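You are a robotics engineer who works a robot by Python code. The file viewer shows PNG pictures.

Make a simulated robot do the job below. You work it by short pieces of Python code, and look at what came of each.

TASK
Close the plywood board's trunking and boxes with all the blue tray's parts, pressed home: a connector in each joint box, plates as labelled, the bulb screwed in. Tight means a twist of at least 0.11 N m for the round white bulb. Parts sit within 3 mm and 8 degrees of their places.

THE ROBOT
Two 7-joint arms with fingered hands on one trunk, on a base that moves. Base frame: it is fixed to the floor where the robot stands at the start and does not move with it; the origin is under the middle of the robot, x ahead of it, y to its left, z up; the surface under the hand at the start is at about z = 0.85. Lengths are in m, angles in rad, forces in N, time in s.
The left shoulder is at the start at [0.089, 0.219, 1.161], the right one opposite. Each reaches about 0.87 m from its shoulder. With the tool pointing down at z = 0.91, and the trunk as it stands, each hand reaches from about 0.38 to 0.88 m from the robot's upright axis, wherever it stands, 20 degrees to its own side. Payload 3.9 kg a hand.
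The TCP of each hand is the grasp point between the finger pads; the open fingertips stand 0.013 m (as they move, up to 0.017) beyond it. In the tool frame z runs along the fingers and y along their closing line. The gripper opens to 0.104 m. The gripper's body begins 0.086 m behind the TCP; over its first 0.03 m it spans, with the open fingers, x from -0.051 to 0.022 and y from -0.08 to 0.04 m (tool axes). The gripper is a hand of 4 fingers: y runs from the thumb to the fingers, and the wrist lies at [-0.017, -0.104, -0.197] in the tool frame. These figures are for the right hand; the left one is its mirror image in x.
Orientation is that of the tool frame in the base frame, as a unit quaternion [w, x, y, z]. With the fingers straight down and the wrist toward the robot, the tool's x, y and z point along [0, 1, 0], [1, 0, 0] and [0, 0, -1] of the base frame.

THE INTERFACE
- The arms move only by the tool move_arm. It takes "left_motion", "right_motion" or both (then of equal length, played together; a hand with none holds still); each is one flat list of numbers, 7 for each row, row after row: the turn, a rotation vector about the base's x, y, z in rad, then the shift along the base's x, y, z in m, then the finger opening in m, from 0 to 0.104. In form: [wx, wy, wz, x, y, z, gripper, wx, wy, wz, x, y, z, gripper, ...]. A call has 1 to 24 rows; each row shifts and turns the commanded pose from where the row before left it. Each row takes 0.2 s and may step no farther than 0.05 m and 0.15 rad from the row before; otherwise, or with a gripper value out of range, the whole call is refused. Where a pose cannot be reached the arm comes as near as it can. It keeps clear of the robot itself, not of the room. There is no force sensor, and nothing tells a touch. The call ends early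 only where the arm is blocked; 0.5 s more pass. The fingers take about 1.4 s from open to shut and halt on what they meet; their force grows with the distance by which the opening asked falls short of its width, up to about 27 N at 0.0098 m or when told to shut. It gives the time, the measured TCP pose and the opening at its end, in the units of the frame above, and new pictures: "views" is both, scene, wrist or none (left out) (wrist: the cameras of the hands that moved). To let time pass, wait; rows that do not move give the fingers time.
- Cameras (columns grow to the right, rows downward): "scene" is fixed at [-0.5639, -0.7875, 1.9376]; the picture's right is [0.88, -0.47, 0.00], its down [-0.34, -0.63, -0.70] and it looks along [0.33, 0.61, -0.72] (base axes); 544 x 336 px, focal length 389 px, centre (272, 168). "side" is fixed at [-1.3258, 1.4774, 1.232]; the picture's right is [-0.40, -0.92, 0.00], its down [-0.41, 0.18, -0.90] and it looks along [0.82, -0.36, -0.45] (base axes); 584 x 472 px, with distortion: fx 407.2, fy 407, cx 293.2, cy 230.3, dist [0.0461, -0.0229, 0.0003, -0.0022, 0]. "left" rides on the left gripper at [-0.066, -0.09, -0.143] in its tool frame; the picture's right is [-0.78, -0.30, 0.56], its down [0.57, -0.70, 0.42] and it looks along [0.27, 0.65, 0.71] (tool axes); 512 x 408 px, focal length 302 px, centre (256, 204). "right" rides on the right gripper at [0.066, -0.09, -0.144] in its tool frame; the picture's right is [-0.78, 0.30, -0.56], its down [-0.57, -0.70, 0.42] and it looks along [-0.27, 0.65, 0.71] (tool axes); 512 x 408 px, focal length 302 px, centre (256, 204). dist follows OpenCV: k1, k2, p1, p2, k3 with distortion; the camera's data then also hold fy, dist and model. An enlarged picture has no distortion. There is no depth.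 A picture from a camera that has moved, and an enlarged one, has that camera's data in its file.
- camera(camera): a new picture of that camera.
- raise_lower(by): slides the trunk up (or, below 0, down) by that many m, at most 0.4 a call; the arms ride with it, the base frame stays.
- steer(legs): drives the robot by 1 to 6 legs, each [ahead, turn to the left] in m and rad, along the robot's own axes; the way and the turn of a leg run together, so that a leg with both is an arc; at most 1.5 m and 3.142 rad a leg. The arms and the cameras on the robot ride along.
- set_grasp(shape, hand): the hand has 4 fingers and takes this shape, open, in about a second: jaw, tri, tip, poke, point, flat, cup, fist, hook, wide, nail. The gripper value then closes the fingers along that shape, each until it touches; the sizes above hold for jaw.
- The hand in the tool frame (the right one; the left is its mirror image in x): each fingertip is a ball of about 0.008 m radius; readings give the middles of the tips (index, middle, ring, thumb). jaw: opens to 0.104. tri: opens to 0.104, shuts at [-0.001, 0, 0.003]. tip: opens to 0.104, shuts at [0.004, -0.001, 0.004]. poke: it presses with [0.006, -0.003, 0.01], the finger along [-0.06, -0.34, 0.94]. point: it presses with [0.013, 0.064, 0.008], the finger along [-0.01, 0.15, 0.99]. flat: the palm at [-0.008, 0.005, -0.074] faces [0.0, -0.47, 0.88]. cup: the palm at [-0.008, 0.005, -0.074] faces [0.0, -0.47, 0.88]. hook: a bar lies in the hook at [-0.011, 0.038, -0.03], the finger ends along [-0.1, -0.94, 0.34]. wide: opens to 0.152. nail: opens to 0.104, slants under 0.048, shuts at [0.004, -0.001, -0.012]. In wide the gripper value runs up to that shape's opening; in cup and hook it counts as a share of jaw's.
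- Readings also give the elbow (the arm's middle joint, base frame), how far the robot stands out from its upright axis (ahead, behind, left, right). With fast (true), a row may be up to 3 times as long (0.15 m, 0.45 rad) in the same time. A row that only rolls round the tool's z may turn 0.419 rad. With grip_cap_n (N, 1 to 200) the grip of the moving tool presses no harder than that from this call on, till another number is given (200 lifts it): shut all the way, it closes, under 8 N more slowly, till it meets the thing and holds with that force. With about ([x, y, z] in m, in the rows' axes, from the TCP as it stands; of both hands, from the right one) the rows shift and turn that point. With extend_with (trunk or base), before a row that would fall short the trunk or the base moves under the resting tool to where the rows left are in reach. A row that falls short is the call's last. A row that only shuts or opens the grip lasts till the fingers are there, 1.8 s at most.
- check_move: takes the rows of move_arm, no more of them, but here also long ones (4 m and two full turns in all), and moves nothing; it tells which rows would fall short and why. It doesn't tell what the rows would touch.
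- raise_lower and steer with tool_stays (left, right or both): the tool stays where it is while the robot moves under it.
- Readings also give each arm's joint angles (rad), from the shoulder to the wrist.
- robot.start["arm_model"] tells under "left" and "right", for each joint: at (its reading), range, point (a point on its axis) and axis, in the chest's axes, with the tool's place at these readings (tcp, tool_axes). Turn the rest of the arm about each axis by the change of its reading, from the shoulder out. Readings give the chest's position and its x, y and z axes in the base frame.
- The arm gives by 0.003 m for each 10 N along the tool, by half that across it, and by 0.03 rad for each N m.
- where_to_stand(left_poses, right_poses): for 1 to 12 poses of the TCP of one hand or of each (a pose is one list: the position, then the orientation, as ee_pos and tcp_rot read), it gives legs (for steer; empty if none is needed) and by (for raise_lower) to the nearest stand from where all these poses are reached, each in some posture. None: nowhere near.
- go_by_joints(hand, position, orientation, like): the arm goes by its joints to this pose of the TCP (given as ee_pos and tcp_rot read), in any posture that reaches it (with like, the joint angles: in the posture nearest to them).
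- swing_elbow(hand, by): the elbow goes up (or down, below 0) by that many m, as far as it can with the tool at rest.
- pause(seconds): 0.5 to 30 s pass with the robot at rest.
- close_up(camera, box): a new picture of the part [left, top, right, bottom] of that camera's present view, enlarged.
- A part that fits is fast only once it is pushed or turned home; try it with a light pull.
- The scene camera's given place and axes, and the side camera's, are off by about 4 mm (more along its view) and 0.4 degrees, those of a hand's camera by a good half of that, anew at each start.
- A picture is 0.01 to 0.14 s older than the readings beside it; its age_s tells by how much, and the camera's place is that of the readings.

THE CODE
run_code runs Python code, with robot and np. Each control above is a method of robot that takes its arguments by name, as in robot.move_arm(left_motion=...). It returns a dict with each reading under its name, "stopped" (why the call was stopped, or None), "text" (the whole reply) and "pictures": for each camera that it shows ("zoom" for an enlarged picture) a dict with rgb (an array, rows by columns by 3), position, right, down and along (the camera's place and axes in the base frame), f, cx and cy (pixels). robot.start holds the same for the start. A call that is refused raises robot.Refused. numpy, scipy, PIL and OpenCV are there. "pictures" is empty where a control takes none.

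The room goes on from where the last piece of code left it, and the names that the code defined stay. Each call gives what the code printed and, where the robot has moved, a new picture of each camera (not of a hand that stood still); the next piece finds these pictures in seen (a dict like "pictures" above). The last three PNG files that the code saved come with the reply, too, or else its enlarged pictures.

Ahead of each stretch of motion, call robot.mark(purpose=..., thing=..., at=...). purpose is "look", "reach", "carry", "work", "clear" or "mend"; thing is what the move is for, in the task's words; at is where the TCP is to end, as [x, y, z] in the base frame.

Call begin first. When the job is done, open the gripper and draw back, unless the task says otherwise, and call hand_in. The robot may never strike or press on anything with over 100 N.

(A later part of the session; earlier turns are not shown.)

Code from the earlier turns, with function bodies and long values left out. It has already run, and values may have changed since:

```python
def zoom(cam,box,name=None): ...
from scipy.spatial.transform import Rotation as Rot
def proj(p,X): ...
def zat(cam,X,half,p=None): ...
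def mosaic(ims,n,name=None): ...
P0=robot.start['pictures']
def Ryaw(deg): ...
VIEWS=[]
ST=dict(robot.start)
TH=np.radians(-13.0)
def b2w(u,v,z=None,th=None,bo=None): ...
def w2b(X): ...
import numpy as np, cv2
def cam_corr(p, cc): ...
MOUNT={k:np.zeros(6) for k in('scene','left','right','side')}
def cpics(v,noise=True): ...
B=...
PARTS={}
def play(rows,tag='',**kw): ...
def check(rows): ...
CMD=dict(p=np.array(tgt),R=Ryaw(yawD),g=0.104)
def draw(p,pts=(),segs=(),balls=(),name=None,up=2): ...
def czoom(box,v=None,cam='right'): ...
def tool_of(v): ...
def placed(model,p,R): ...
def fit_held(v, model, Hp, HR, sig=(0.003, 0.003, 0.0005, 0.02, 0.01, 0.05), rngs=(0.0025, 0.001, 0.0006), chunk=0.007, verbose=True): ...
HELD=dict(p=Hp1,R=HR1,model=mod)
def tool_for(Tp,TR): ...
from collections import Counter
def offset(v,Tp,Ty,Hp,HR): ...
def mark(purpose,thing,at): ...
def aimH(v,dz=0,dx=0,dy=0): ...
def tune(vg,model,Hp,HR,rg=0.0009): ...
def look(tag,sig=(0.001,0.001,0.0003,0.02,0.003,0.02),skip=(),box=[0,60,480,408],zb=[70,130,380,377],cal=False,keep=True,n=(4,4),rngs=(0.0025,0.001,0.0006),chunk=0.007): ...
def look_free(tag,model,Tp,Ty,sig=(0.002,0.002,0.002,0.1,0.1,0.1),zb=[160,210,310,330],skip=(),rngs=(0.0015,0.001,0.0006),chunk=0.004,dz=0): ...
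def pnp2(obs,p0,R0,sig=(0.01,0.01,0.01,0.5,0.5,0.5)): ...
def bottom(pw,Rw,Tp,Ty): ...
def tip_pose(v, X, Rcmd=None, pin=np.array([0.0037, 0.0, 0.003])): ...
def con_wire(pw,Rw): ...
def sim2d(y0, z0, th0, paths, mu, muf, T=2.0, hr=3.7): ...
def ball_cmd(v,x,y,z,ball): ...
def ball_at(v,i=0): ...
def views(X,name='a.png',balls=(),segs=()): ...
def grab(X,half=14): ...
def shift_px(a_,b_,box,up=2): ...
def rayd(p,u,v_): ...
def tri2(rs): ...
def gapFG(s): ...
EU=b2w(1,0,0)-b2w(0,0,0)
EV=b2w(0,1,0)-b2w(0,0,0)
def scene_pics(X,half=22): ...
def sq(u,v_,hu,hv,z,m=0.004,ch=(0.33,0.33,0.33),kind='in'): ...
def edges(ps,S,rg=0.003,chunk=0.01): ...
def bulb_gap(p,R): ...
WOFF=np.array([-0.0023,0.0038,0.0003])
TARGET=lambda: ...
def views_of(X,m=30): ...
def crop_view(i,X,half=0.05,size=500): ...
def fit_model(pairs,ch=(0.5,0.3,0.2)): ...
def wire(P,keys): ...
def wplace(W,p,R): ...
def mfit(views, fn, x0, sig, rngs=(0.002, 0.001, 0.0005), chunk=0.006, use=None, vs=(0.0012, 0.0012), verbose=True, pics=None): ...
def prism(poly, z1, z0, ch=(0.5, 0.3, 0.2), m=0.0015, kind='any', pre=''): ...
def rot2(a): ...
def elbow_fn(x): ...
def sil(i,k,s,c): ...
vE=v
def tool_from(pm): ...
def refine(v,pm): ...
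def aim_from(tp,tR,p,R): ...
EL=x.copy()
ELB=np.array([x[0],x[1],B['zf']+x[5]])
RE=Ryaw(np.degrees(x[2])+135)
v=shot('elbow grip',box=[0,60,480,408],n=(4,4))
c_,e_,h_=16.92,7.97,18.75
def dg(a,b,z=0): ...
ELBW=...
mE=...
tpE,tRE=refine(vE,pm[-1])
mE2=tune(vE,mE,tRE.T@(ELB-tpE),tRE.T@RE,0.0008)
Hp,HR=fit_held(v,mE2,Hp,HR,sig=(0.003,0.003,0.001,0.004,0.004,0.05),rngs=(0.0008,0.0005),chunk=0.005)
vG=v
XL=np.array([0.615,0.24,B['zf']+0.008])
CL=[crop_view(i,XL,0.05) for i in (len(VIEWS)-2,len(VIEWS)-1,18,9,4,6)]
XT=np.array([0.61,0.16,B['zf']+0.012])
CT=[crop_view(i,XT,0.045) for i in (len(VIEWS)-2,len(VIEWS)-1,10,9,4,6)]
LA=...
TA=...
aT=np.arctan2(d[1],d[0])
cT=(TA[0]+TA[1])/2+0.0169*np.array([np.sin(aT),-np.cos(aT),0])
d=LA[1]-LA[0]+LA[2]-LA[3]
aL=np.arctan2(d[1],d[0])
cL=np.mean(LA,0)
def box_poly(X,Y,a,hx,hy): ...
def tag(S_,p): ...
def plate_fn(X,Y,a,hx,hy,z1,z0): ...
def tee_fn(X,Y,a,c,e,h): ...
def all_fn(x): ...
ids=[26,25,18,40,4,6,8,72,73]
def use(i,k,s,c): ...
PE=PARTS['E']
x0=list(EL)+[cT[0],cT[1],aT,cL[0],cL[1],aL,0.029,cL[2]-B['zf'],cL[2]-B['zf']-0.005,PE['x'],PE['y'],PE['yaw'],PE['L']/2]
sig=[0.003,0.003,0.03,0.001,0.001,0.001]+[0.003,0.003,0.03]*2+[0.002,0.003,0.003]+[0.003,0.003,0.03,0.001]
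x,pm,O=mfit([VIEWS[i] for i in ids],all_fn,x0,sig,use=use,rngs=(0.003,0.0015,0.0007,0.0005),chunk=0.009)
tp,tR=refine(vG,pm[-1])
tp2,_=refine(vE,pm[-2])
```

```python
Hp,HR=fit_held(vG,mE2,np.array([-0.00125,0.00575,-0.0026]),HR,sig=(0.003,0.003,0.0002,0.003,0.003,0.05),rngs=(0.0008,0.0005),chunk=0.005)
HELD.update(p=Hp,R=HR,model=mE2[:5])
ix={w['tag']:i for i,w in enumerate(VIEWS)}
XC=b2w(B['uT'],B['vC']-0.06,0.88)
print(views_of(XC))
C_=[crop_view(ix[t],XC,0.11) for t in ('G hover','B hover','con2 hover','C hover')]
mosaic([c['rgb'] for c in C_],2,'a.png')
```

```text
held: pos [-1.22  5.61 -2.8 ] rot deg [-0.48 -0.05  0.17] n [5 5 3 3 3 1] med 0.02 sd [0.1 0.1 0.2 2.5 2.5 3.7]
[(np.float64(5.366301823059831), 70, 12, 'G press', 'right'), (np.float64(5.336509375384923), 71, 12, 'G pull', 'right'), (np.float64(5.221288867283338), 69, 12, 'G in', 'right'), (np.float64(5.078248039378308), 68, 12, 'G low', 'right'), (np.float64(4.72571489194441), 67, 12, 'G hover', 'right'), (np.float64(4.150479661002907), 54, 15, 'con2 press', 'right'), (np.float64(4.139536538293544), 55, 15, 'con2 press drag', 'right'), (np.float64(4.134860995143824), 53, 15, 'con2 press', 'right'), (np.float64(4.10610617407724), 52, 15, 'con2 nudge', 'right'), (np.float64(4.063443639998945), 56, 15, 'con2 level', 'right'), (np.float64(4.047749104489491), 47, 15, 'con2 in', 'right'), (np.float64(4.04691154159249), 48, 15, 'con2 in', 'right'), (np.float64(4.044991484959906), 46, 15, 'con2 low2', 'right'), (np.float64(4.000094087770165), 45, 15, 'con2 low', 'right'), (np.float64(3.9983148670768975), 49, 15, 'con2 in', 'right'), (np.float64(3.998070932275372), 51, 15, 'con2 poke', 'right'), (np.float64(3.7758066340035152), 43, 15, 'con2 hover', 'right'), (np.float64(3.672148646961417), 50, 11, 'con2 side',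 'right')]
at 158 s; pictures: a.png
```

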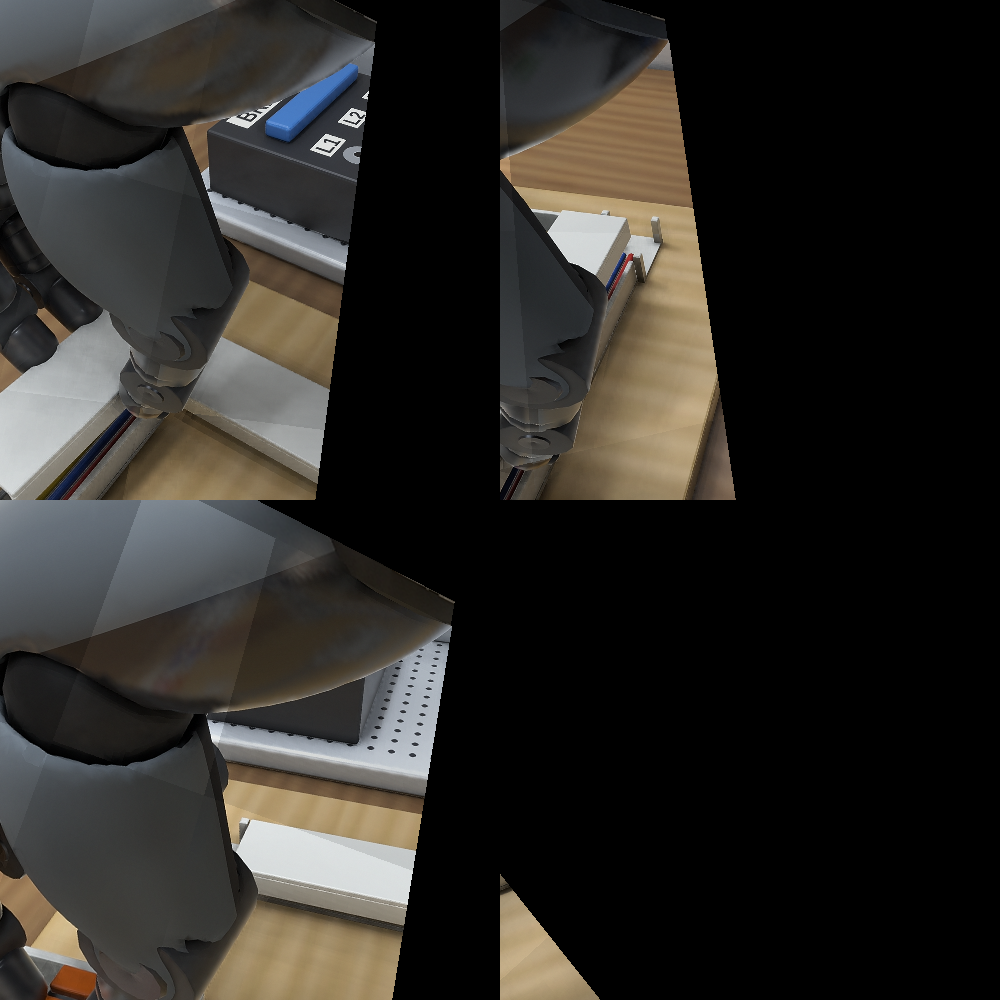

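```python
def elbseat(): return b2w(B['uT'],B['vC'],B['zt']+0.0048),np.degrees(TH)-45
TARGET=elbseat
Tp,Ty=TARGET(); pH,RH=tool_for(Tp+[0,0,0.026],Ryaw(Ty)); pH=pH-WOFF
g=0.031; a=CMD['p'].copy(); Ra=CMD['R'].copy()
from scipy.interpolate import PchipInterpolator
def spline_rows(pts,yaws,n,R_end,R_start,g0,g1=None,ease=(0.0,1.0)):
    pts=np.array(pts); s=np.r_[0,np.cumsum(np.linalg.norm(np.diff(pts,axis=0),axis=1))]; f=PchipInterpolator(s,pts)
    ss=np.linspace(0,s[-1],600); P=f(ss); L=np.r_[0,np.cumsum(np.linalg.norm(np.diff(P,axis=0),axis=1))]
    out=[]; y0,y1=yaws; E0=R_start@Ryaw(y0).T; E1=R_end@Ryaw(y1).T; r0=Rot.from_matrix(E0).as_rotvec(); r1=Rot.from_matrix(E1).as_rotvec()
    for k in range(1,n+1):
        t=k/n; p=f(np.interp(t*L[-1],L,ss)); u=np.clip((t-ease[0])/(ease[1]-ease[0]),0,1)
        out.append((p,Rot.from_rotvec(r0*(1-u)+r1*u).as_matrix()@Ryaw(y0+(y1-y0)*u),g0 if g1 is None else g0+(g1-g0)*min(1,u*1.5)))
    print('step',round(L[-1]/n,4),'turn',round(np.radians(abs(y1-y0))/n/(ease[1]-ease[0]),3)); return out
def yaw_of(R): return np.degrees(np.arctan2(R[1,1],R[0,1]))
a1=a+[0,-0.002,0.014]
rows=[(a+[0,0,0.004],Ra,g),(a1,Ra,g)]+spline_rows([a1,a+[-0.002,-0.025,0.06],[0.675,0.05,0.972],[0.63,-0.22,0.975],[0.575,-0.45,0.965],pH+[0.006,0.025,0.028]],(yaw_of(Ra),yaw_of(RH)),21,RH,Ra,g)+[(pH,RH,g)]
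print(check(rows)); mark('carry','elbow fitting',pH-[0,0,0.026])
if 'short' not in check(rows):
    play(rows,'hover'); print(ST['right_fingertips'])
    v=look('elbow hover',sig=(0.001,0.001,0.0006,0.03,0.03,0.03),rngs=(0.002,0.001,0.0005),chunk=0.005)
```

```text
step 0.0394 turn 0.144
every row is in reach
right fingertips at the last pose, as now bent (base frame): [[0.551, -0.594, 0.902], [0.533, -0.603, 0.902], [0.5, -0.586, 0.965], [0.514, -0.553, 0.903]]
hover t=163.9 tcp [ 529.  -573.9  903.7] err mm [-2.8  4.9 -1.6] mrad [0. 5. 4.] gap 36.3 cz 1.343 q [-0.68  0.36  1.02  1.44  0.32 -0.97  0.8 ] 
[[0.0092, 0.0273, 0.0034], [-0.0119, 0.0261, 0.0043], [-0.0306, -0.004, -0.0654], [-0.0001, -0.0268, 0.0029]]
located with 19 edges, view noise [ 0.5 -0.   1.2  0.7  0.3 -0.1]
held: pos [-1.14  5.69 -2.05] rot deg [-0.39  0.21  0.72] n [5 5 3 3 3] med 0.01 sd [0.1 0.2 0.3 6.5 6.5 5.4]
part - seat (x along, y across, up) mm [ 1.14 -0.69 22.97] turn deg [ 0.25  0.07 -0.28]  tool-cmd [-1.8  5.  -2. ] [0.6 4.2 4.6]
at 164 s; pictures: scene, right, side, a.png
```

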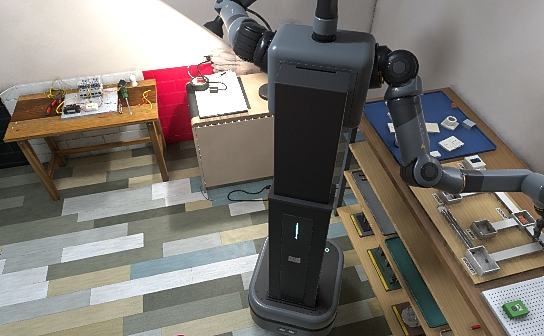

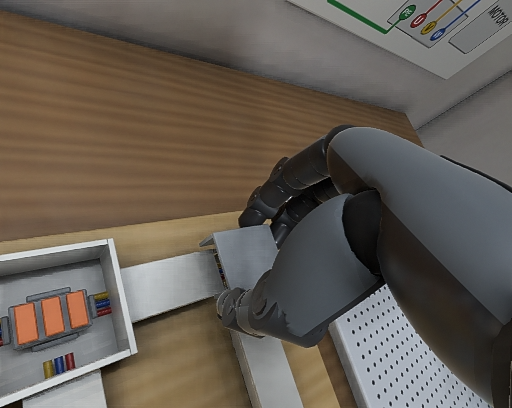

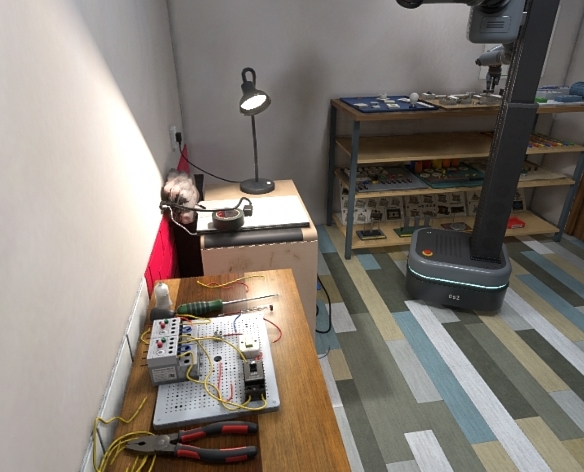

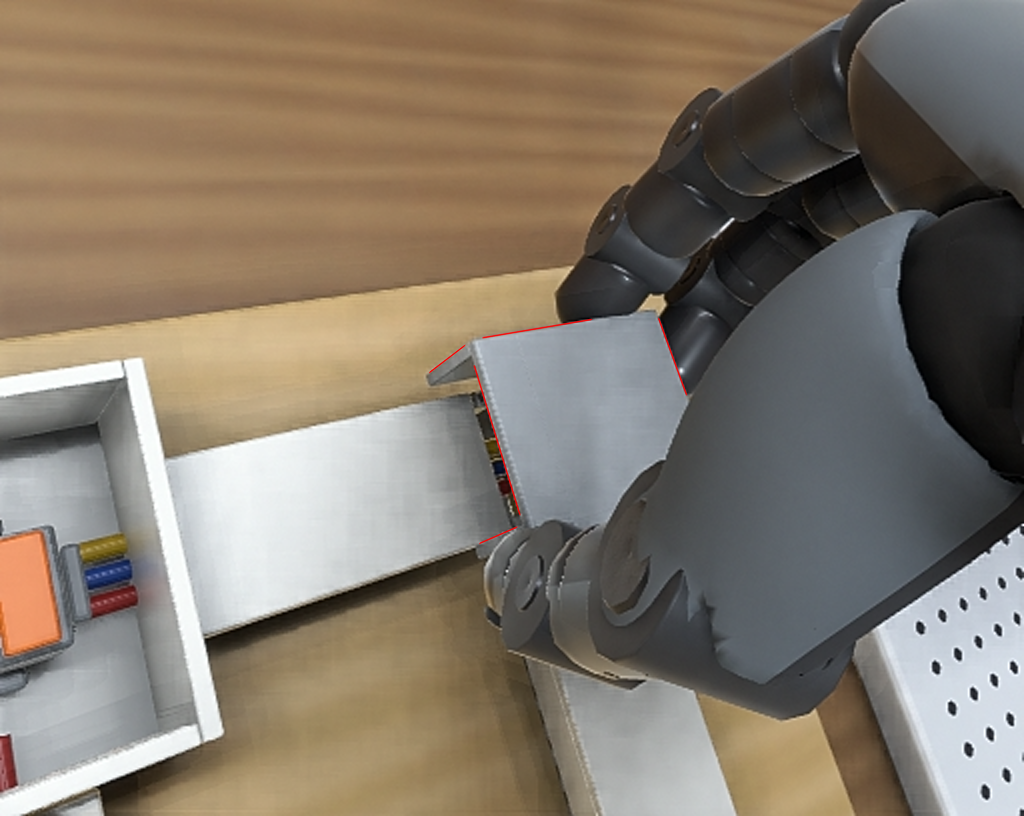

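```python
p,R=aimH(v); g=CMD['g']
play([(p+[0,0,0.021],R,g),(p+[0,0,0.0188],R,g)],'low')
v=look('elbow low',sig=(0.0005,0.0005,0.0003,0.01,0.01,0.02),rngs=(0.001,0.0005),chunk=0.005,cal=True)
zc_=B['zt']+0.0026; ch=(0.1,0.2,0.7)
SG={'Gfar':(b2w(B['uT']+.01385,B['vC']+0.022,zc_),b2w(B['uT']+.01385,B['vC']+0.065,zc_),'in',0,-EU,ch),'Gnear':(b2w(B['uT']-.01385,B['vC']+0.022,zc_),b2w(B['uT']-.01385,B['vC']+0.065,zc_),'in',0,EU,ch),
'Bright':(b2w(B['uT']-0.05,B['vC']-.01385,zc_),b2w(B['uT']-0.11,B['vC']-.01385,zc_),'in',0,EV,ch),'Bleft':(b2w(B['uT']-0.05,B['vC']+.01385,zc_),b2w(B['uT']-0.11,B['vC']+.01385,zc_),'in',0,-EV,ch)}
edges(cpics(v),SG,rg=0.001); print(Counter(o[0] for o in v['obs']))
tp,tR=tool_of(v); pp=tp+tR@HELD['p']; print(np.round((np.array(w2b(pp))[:2]-[B['uT'],B['vC']])*1e3,2))
ps=scene_pics(b2w(B['uT']-0.01,B['vC']+0.02,0.885),22); draw(ps[0],segs=wplace(ELBW,pp,tR@HELD['R'])+list(SG.values()),name='b.png')
```

```text
low t=165.0 tcp [ 528.9 -576.5  900.9] err mm [-2.3  3.5 -0.2] mrad [ 1. -1. -1.] gap 36.3 cz 1.343 q [-0.68  0.35  1.02  1.43  0.31 -0.95  0.8 ] 
located with 19 edges, view noise [ 1.1 -0.7  0.8  0.9  0.8 -0.2]
mount [ 1.3  1.5  0.8 -0.8 -1.3  0.7] view [ 0.9 -0.6  0.6  0.5  0.8 -0. ]
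held: pos [-1.18  5.97 -1.82] rot deg [-0.53  0.21  0.74] n [5 5 2 3 3] med 0.02 sd [0.1 0.2 0.2 5.3 5.4 4.5]
part - seat (x along, y across, up) mm [-0.79  0.85 19.52] turn deg [-0.37  0.37 -0.28]  tool-cmd [-2.   4.3 -1. ] [ 0.6 -3.4  0.1]
Gfar [-0.07 -0.01  0.06  0.13]
Gnear [-0.43 -0.5  -0.56 -0.62]
Bright [0.31 0.31 0.28 0.25]
Bleft [-0.37]
Counter({'J23': 5, 'J20': 4, 'J21': 4, 'sB_2': 2, 'sB_3': 2, 'sG_2': 1, 'sG_3': 1})
[ 0.04 -1.16]
at 165 s; pictures: scene, right, side, a.png, b.png
```

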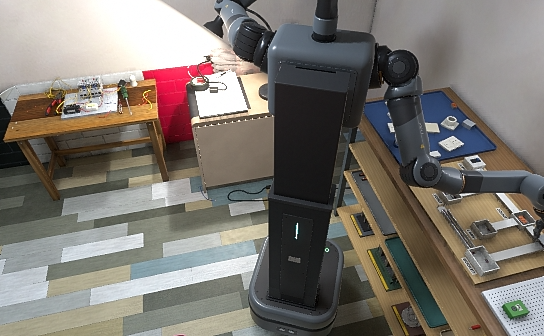

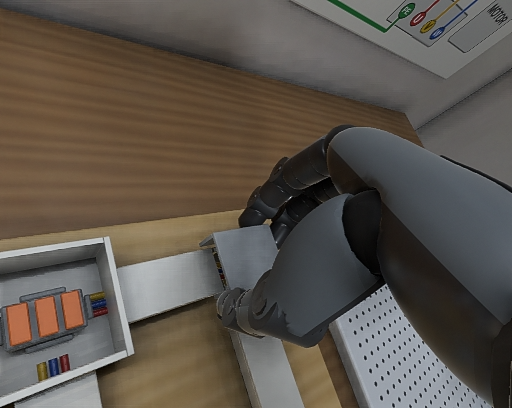

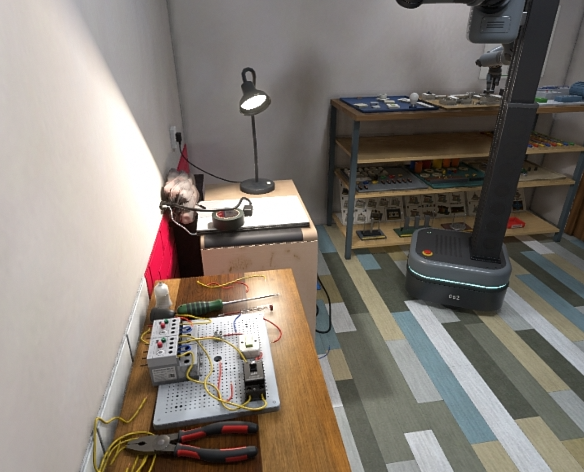

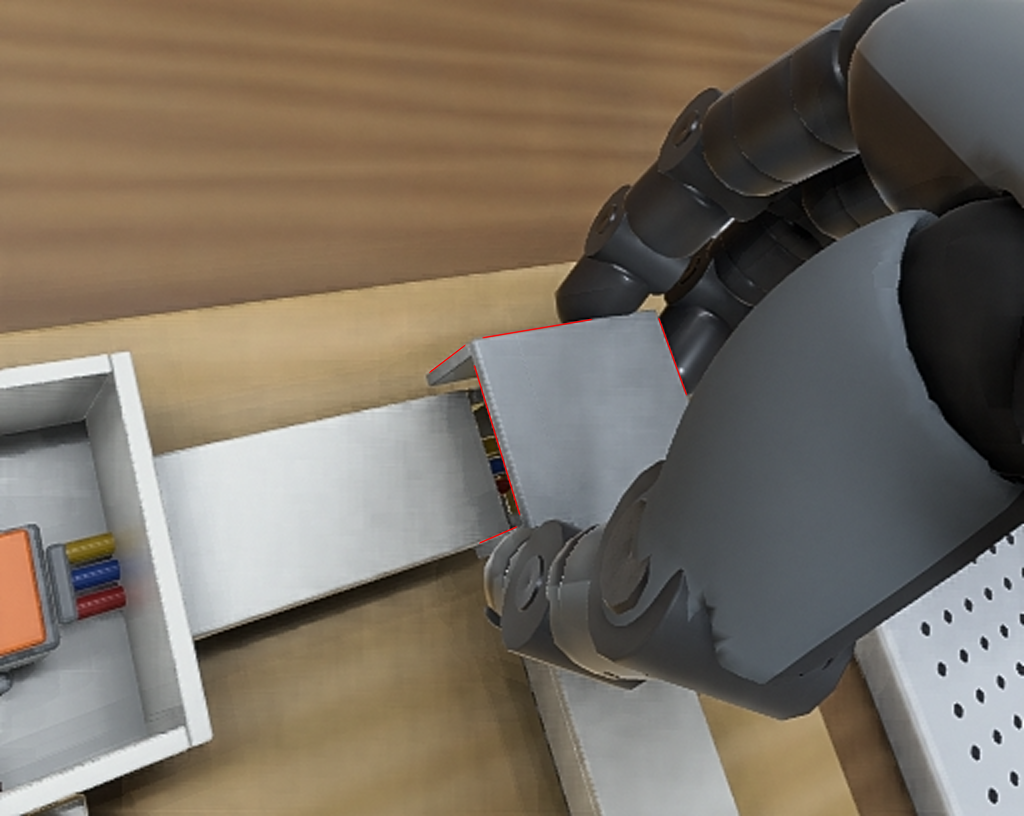

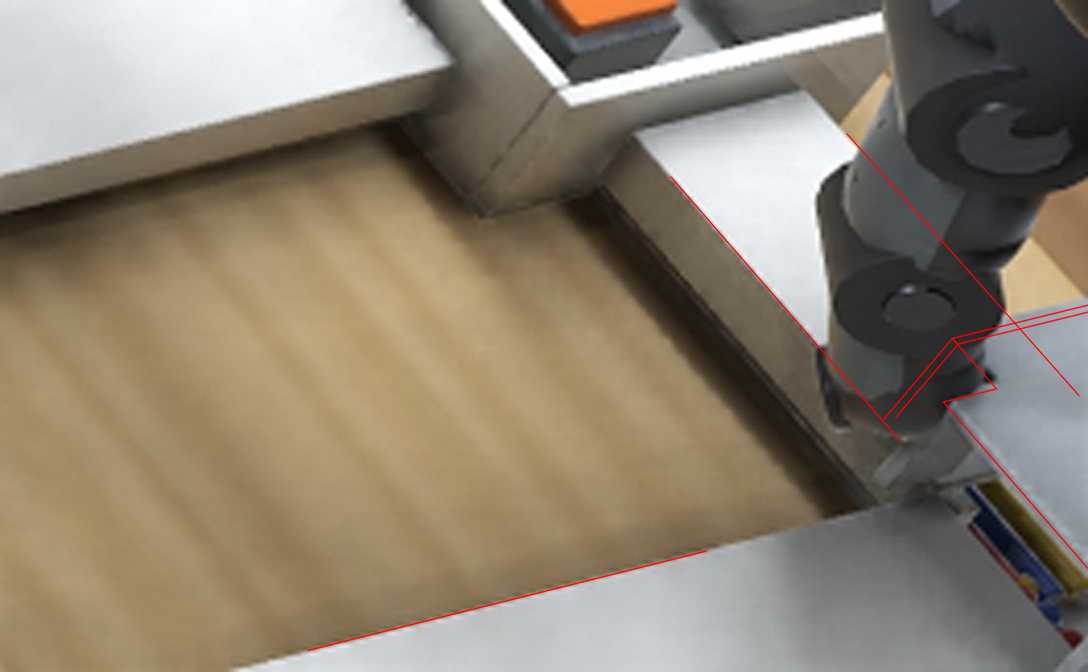

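```python
def elbseat(): return b2w(B['uT']-0.0001,B['vC']+0.0003,B['zt']+0.0048),np.degrees(TH)-45
TARGET=elbseat
p,R=aimH(v); g=CMD['g']
play([(p+[0,0,z],R,g) for z in (0.0188,0.0178,0.015,0.011)],'in')
v=look('elbow in',sig=(0.0005,0.0005,0.001,0.03,0.03,0.02),rngs=(0.001,0.0005),chunk=0.005)
```

```text
in t=166.2 tcp [ 527.3 -576.   894.6] err mm [-4.1  2.5  2. ] mrad [-0. -8. -6.] gap 36.8 cz 1.343 q [-0.67  0.36  1.02  1.41  0.31 -0.95  0.8 ] 
located with 19 edges, view noise [ 0.7 -0.5 -0.2  0.3  0.5 -0.3]
held: pos [-1.85  6.6  -1.21] rot deg [0.04 0.57 0.67] n [5 5 2 2 3] med 0.04 sd [0.1 0.3 0.3 8.  9.9 6.1]
part - seat (x along, y across, up) mm [-1.9   0.87 13.4 ] turn deg [ 0.46  0.55 -0.26]  tool-cmd [-2.9  3.5  2. ] [ 0.7 -7.2 -5.5]
at 166 s; pictures: scene, right, side, a.png
```

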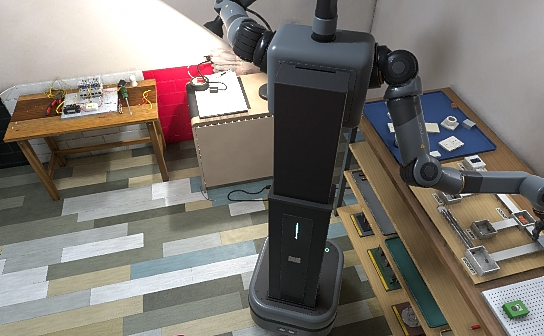

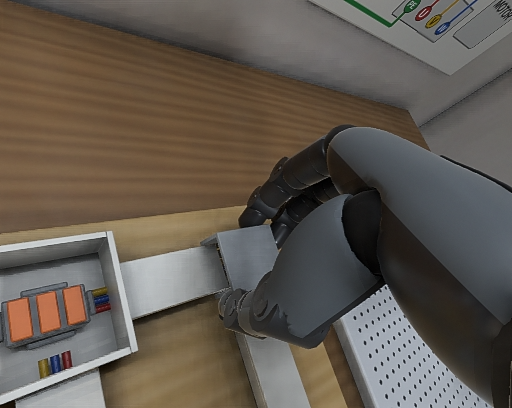

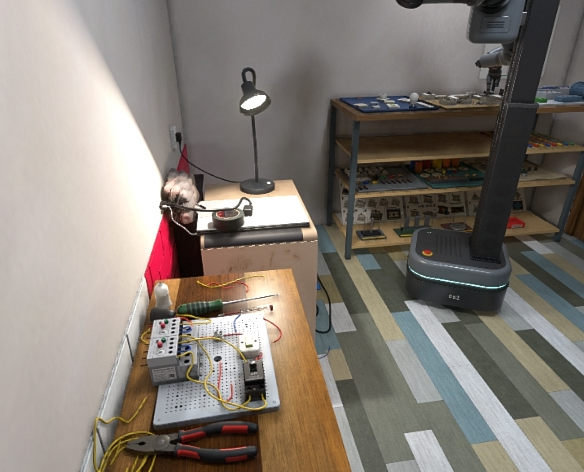

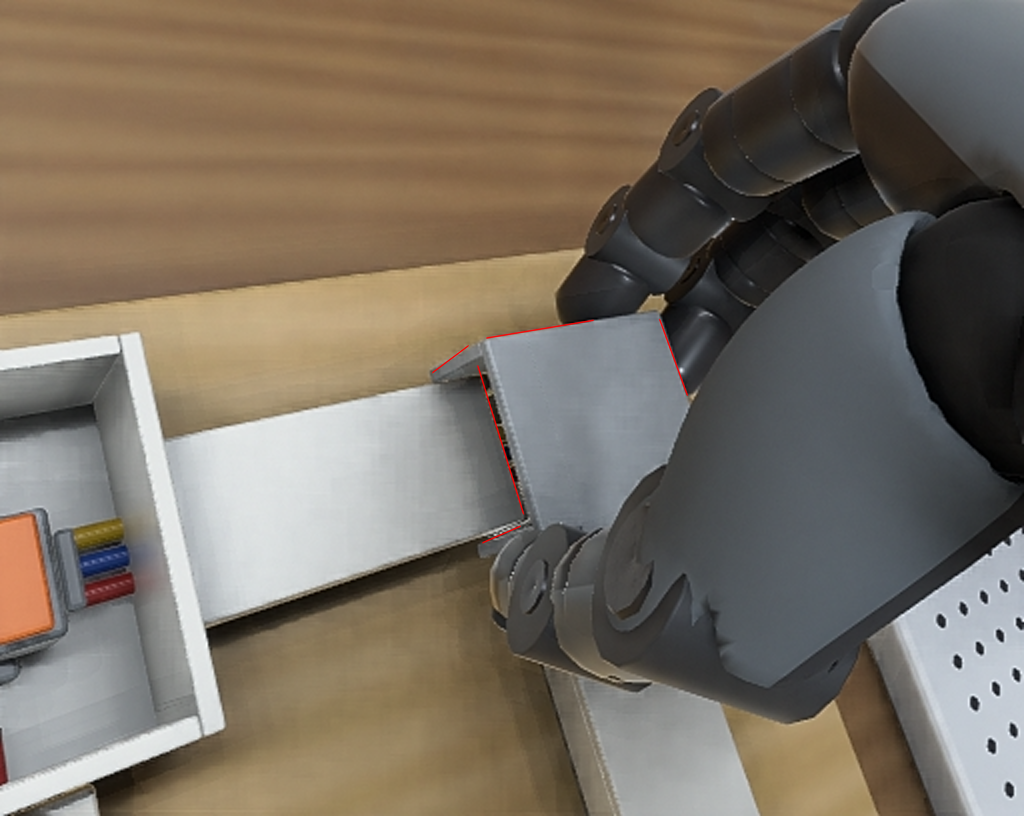

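```python
tp,tR=tool_of(v); pp=tp+tR@HELD['p']; RR=tR@HELD['R']; print(np.round((np.array(w2b(pp))[:2]-[B['uT'],B['vC']])*1e3,2)); print(ST['right_fingertips'])
ps=[cam_corr(zoom('scene',[510,205,544,226]),[MOUNT['scene']])]
im=(np.clip((ps[0]['rgb']/255.)**0.8,0,1)*255).astype(np.uint8); draw(dict(ps[0],rgb=im),name='b.png')
z=czoom([195,220,275,320],v); draw(z,name='a.png')
z=zat('side',pp,10,P0['side']); draw(z,name='c.png')
```

```text
[-0.83 -1.66]
[[0.0089, 0.0264, 0.0044], [-0.0119, 0.0261, 0.0043], [-0.0306, -0.004, -0.0654], [-0.0013, -0.0277, 0.0019]]
at 166 s; pictures: b.png, a.png, c.png
```

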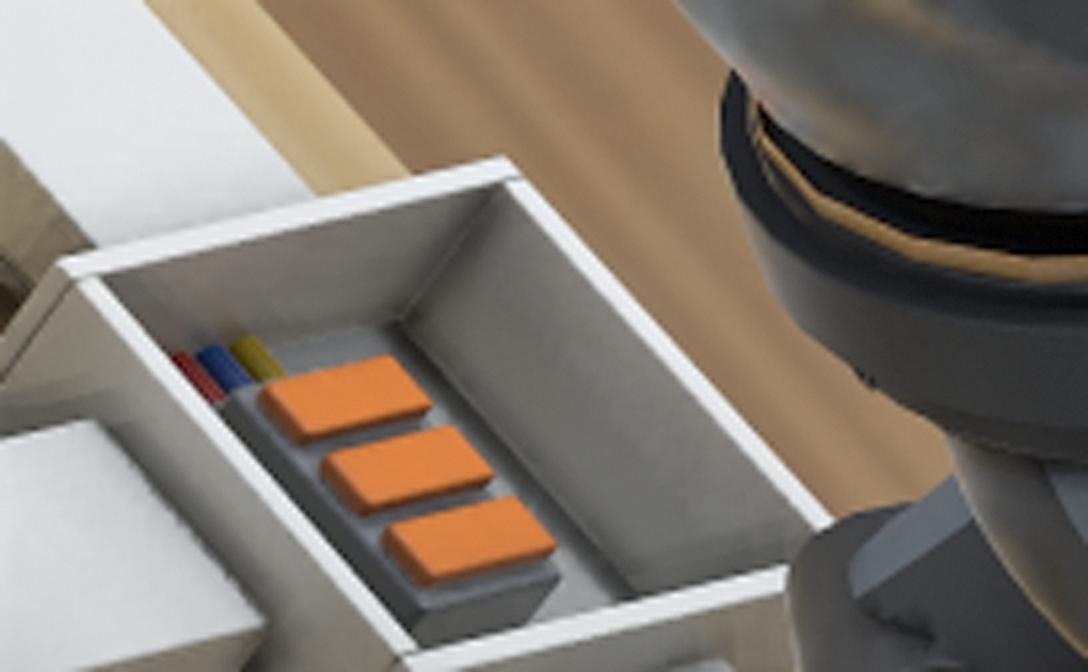

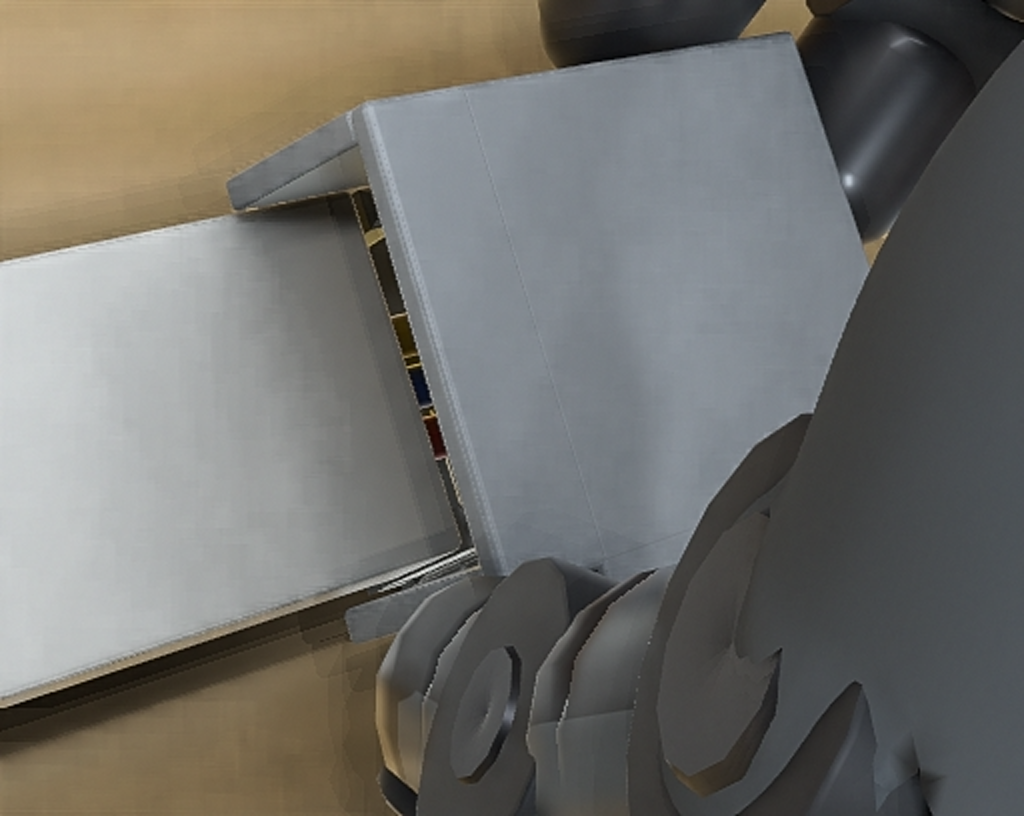

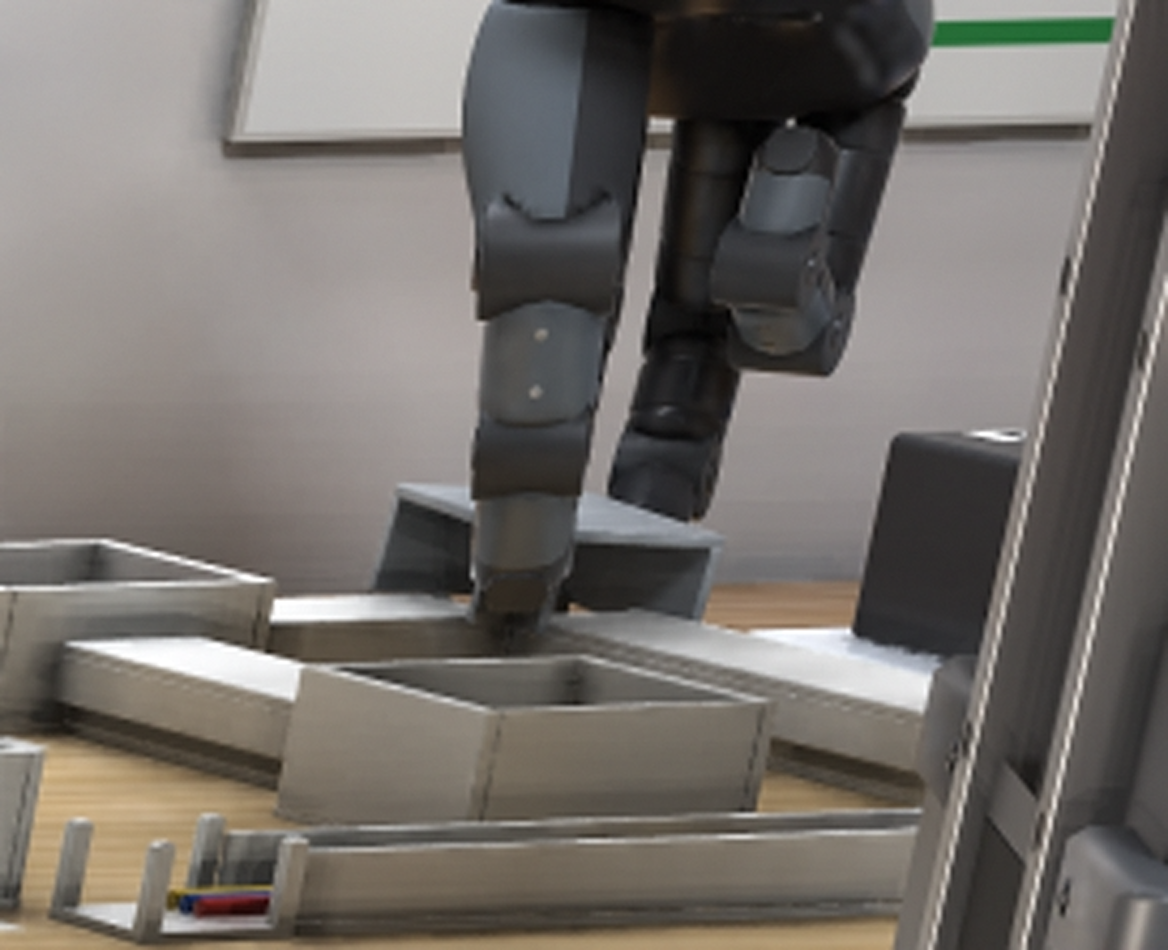

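```python
zs=cam_corr(z,[MOUNT['side']]); zh=czoom([195,220,275,320],v)
cJ=b2w(B['uT']-0.028,B['vJ2']-0.028,B['zb']); cJ2=b2w(B['uT']+0.028,B['vJ2']-0.028,B['zb']); cS=b2w(B['uS']-0.028,B['vC']-0.042,B['zb']); cS2=b2w(B['uS']-0.028,B['vC']+0.042,B['zb']); cS3=b2w(B['uS']+0.028,B['vC']+0.042,B['zb'])
print(np.round(proj(zs,np.array([cJ,cJ2,cS,cS2,cS3]))*2))
W_=wplace(ELBW,pp,RR)
print(np.round(proj(zs,np.array([w[0] for w in W_[:6]]))*2))
draw(zs,segs=W_[:8]+list(SG.values())+list(sq(B['uT'],B['vJ2'],.028,.028,B['zb'],0).values())+list(sq(B['uS'],B['vC'],.028,.042,B['zb'],0).values()),name='a.png')
print('px per mm',2*zs['f']/np.linalg.norm(pp-zs['position'])/1e3)
ps=scene_pics(b2w(B['uT']-0.03,B['vC']+0.0,0.885),14); draw(ps[0],segs=W_[:8]+list(SG.values()),name='b.png')
```

```text
[[ 297.  543.]
 [ 125.  501.]
 [1695.  718.]
 [1249.  731.]
 [1041.  681.]]
[[614. 465.]
 [412. 467.]
 [518. 493.]
 [557. 492.]
 [582. 498.]
 [748. 496.]]
px per mm 4.612776159680627
at 166 s; pictures: a.png, b.png
```

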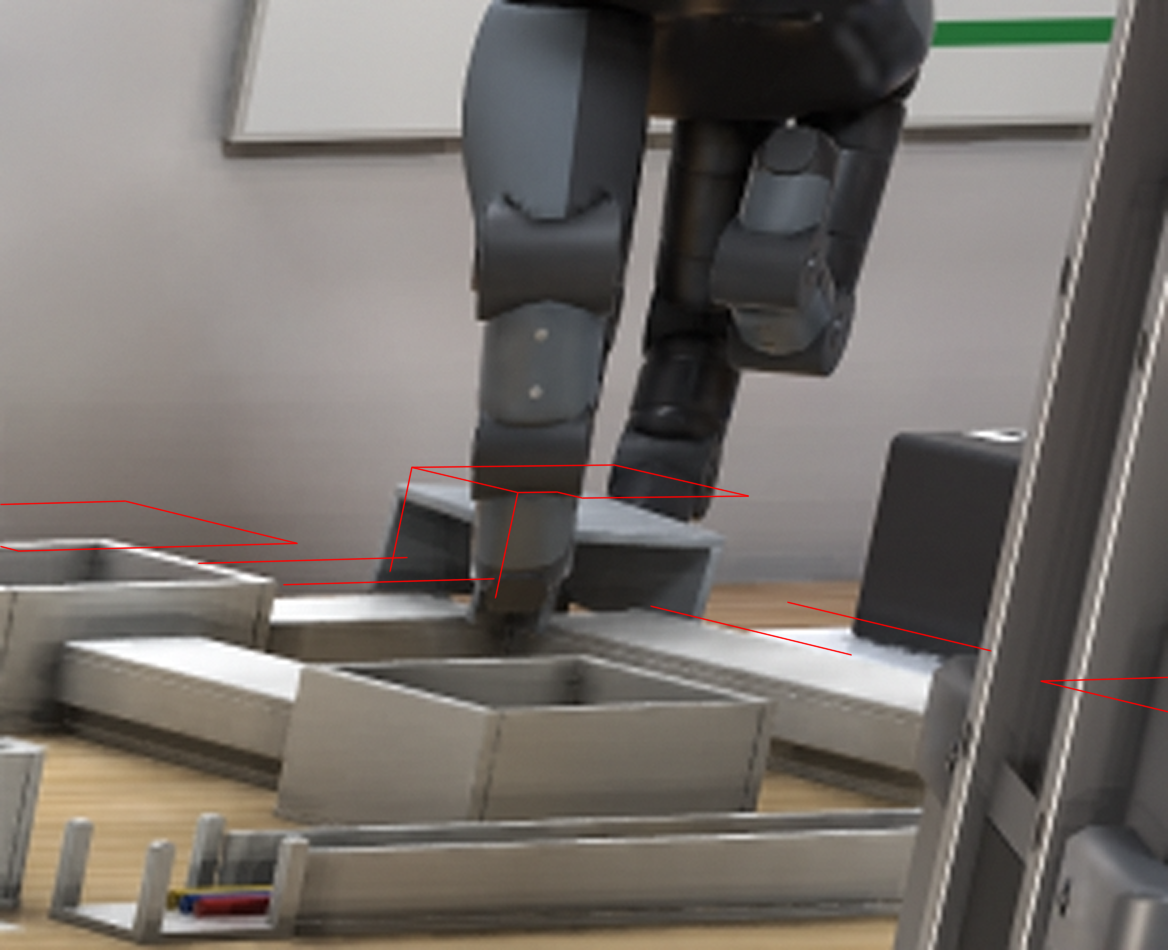

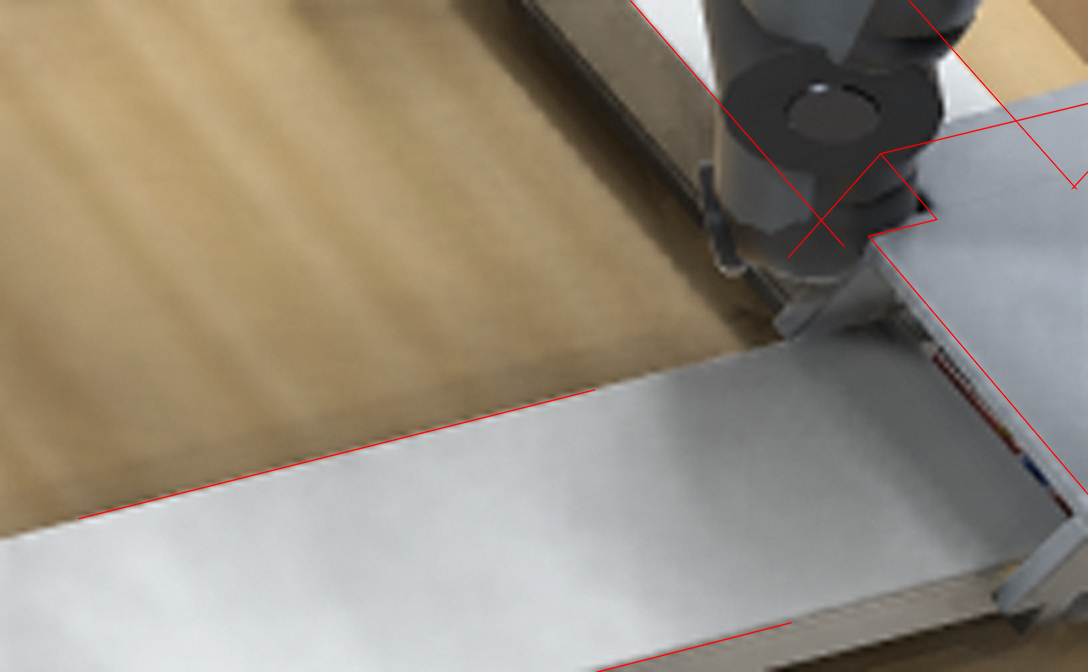

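```python
w_=2.4
E3={'0':dg(-c_,c_),'5':dg(-c_,-c_-e_),'3':dg(c_,-c_),'1':dg(c_+e_,c_),'2':dg(c_+e_,-c_),'5b':dg(-c_,-c_-e_,h_),'5ib':dg(-c_+w_,-c_-e_,h_),'4b':dg(c_,-c_-e_,h_),'4ib':dg(c_-w_,-c_-e_,h_),
 '2b':dg(c_+e_,-c_,h_),'2ib':dg(c_+e_,-c_+w_,h_),'1b':dg(c_+e_,c_,h_),'1ib':dg(c_+e_,c_-w_,h_),'s':dg(-c_,-c_)}
obs=[(zh,[(E3['5'],(363,101)),(E3['0'],(794,33)),(E3['3'],(605,563)),(E3['s'],(466,86)),(E3['5b'],(225,185)),(E3['5ib'],(235,211)),(E3['4ib'],(345,612)),(E3['4b'],(352,644))],2),
     (zs,[(E3['5'],(424,449)),(E3['1'],(748,502))],2),
     (ps[0],[(E3['2b'],(775,322)),(E3['2ib'],(790,340)),(E3['1ib'],(995,598)),(E3['1b'],(1010,616)),(E3['2'],(872,243))],2)]
pe,Re=pnp2(obs,pp,RR,sig=(0.01,0.01,0.01,0.5,0.5,0.5))
Hp,HR=tR.T@(pe-tp),tR.T@Re; print(np.round(Hp*1e3,2),np.round(np.degrees(Rot.from_matrix(HR).as_rotvec()),2))
offset(v,*TARGET(),Hp,HR)
for k in ('5ib','4ib','2ib','1ib'):
    X=pe+Re@np.array(E3[k])*1e-3; print(k,np.round((np.array(w2b(X))[:2]-[B['uT'],B['vC']])*1e3,2),'over cover top',round((X[2]-zc_)*1e3,2))
```

```text
res [ 2.4  0.1 -2.  -1.7  0.1  1.  -3.3 -0.2  1.1 -2.2  0.6  0.6  1.2 -1.1
  2.5 -0.  -3.4 -1.4 -0.1  0.5 -0.2  1.2  0.4  2.5 -2.   0.2 -1.1  1.8
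 -2.2 -4.8]
[-2.03  5.97 -2.54] [ 0.48  5.59 -0.44]
part - seat (x along, y across, up) mm [-2.08  0.25 14.72] turn deg [0.92 5.57 0.84]  tool-cmd [-2.9  3.5  2. ] [ 0.7 -7.2 -5.5]
5ib [13.75 25.15] over cover top 1.09
4ib [-15.24  24.79] over cover top -0.59
2ib [-25.42  14.32] over cover top -2.02
1ib [-24.92 -14.62] over cover top -4.33
at 166 s; pictures: none, as the robot has not moved
```

```python
c0=CMD['p'].copy(); R=CMD['R']
play([(c0+EU*0.0008+[0,0,0.0012],R,g),(c0+EU*0.0015-EV*0.0002+[0,0,0.0008],R,g),(c0+EU*0.0014-EV*0.0002-[0,0,0.002],R,g)],'in')
HELD.update(p=np.array([-0.0012,0.0056,-0.0028]),R=Rot.from_rotvec([-0.008,0.02,0.012]).as_matrix())
v=look('elbow in2',sig=(0.001,0.001,0.0003,0.03,0.1,0.02),rngs=(0.002,0.001,0.0005),chunk=0.005)
draw(czoom([195,220,275,320],v),name='a.png'); draw(zat('side',pp,10,P0['side']),name='b.png')
```

```text
in t=167.0 tcp [ 529.1 -574.7  891.5] err mm [-3.6  4.3  0.9] mrad [ 1. -5. -6.] gap 36.8 cz 1.343 q [-0.66  0.36  1.01  1.4   0.3  -0.94  0.8 ] 
located with 19 edges, view noise [-0.  -0.1  0.7 -0.   0.4 -0.2]
held: pos [-1.53  5.72 -2.5 ] rot deg [ 0.06  1.03 -0.23] n [5 5 2 3 2] med 0.02 sd [0.1 0.2 0.2 6.6 8.4 5.9]
part - seat (x along, y across, up) mm [-0.26  0.42 10.64] turn deg [0.6  1.01 0.75]  tool-cmd [-2.9  4.3 -0.1] [ 2.4 -5.9 -3.7]
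at 167 s; pictures: scene, right, side, a.png, b.png
```

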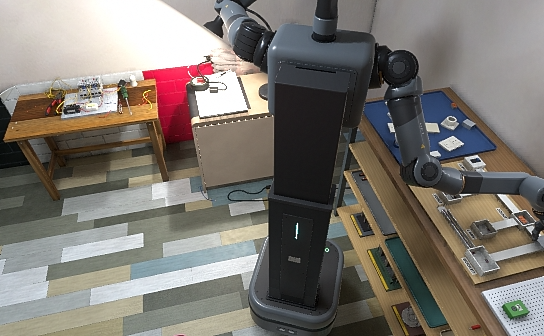

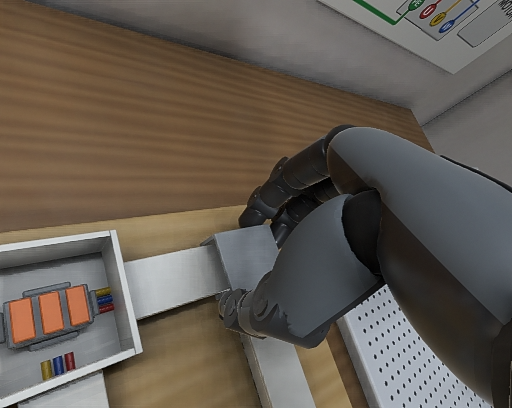

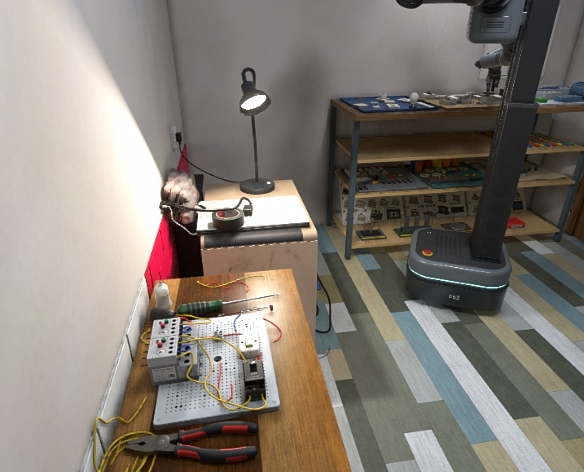

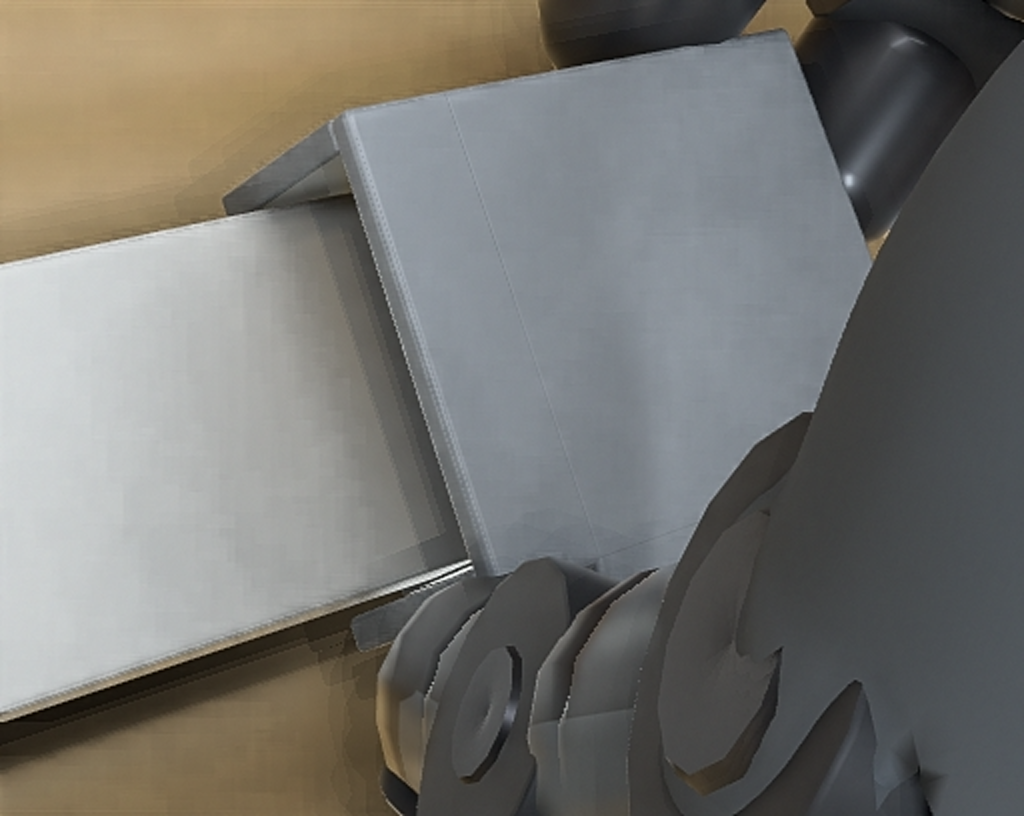

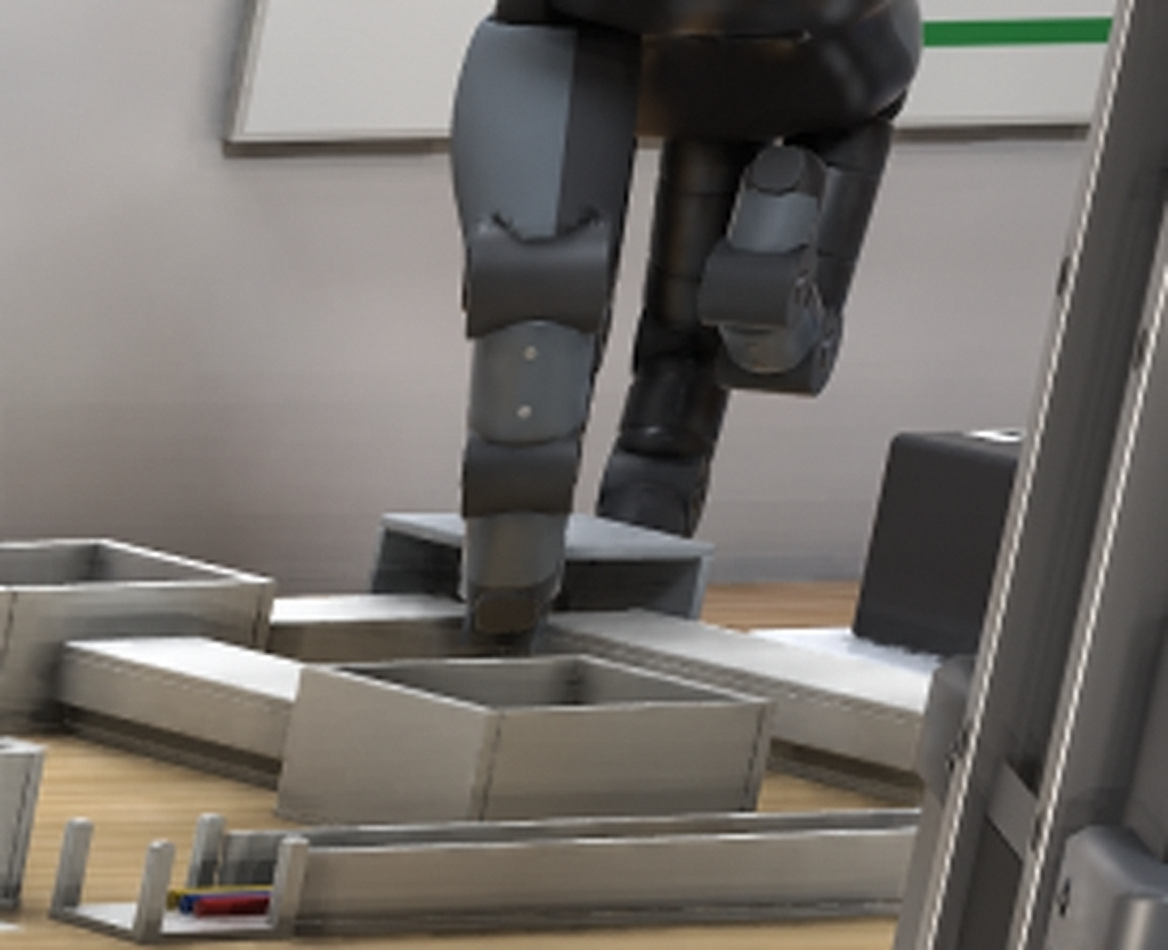

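```python
p,R=aimH(v); R=Rot.from_rotvec(Rot.from_matrix(R@CMD['R'].T).as_rotvec()*0.6).as_matrix()@CMD['R']
mark('work','elbow fitting',p)
play([(p+[0,0,z],R,g) for z in (0.007,0.003,-0.001,-0.006,-0.011,-0.016)],'press'); print(ST['right_fingertips'])
HELD['p']=HELD['p']+[0,0,-0.003]
v=look('elbow press',sig=(0.001,0.001,0.003,0.03,0.03,0.02),rngs=(0.002,0.001,0.0005),chunk=0.005)
draw(czoom([195,200,295,320],v),name='a.png'); draw(zat('side',pp,10,P0['side']),name='b.png')
ps=scene_pics(b2w(B['uT']-0.03,B['vC']+0.0,0.885),14); draw(ps[0],segs=wplace(ELBW,TARGET()[0],Ryaw(TARGET()[1]))[:8]+list(SG.values()),name='c.png')
```

```text
press t=168.7 tcp [ 529.3 -576.6  879.1] err mm [-3.4  2.  15.2] mrad [-10. -13.   2.] gap 37.5 cz 1.344 q [-0.63  0.36  1.    1.34  0.26 -0.89  0.82] 
[[0.0094, 0.0255, 0.0043], [-0.0106, 0.0246, 0.0025], [-0.0306, -0.004, -0.0654], [-0.0005, -0.028, 0.0018]]
located with 16 edges, view noise [ 1.5 -0.3 -0.2  0.4  0.6 -0.5]
held: pos [-2.91  7.44 -1.55] rot deg [ 0.38  1.66 -0.33] n [5 4 3 2 2] med 0.05 sd [0.2 0.3 0.4 8.8 7.7 5.9]
part - seat (x along, y across, up) mm [-1.68  2.75 -2.21] turn deg [-0.26  0.98  0.83]  tool-cmd [-2.7  3.3 14.6] [-10.2 -12.9   3.7]
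at 169 s; pictures: scene, right, left, side, a.png, b.png, c.png
```

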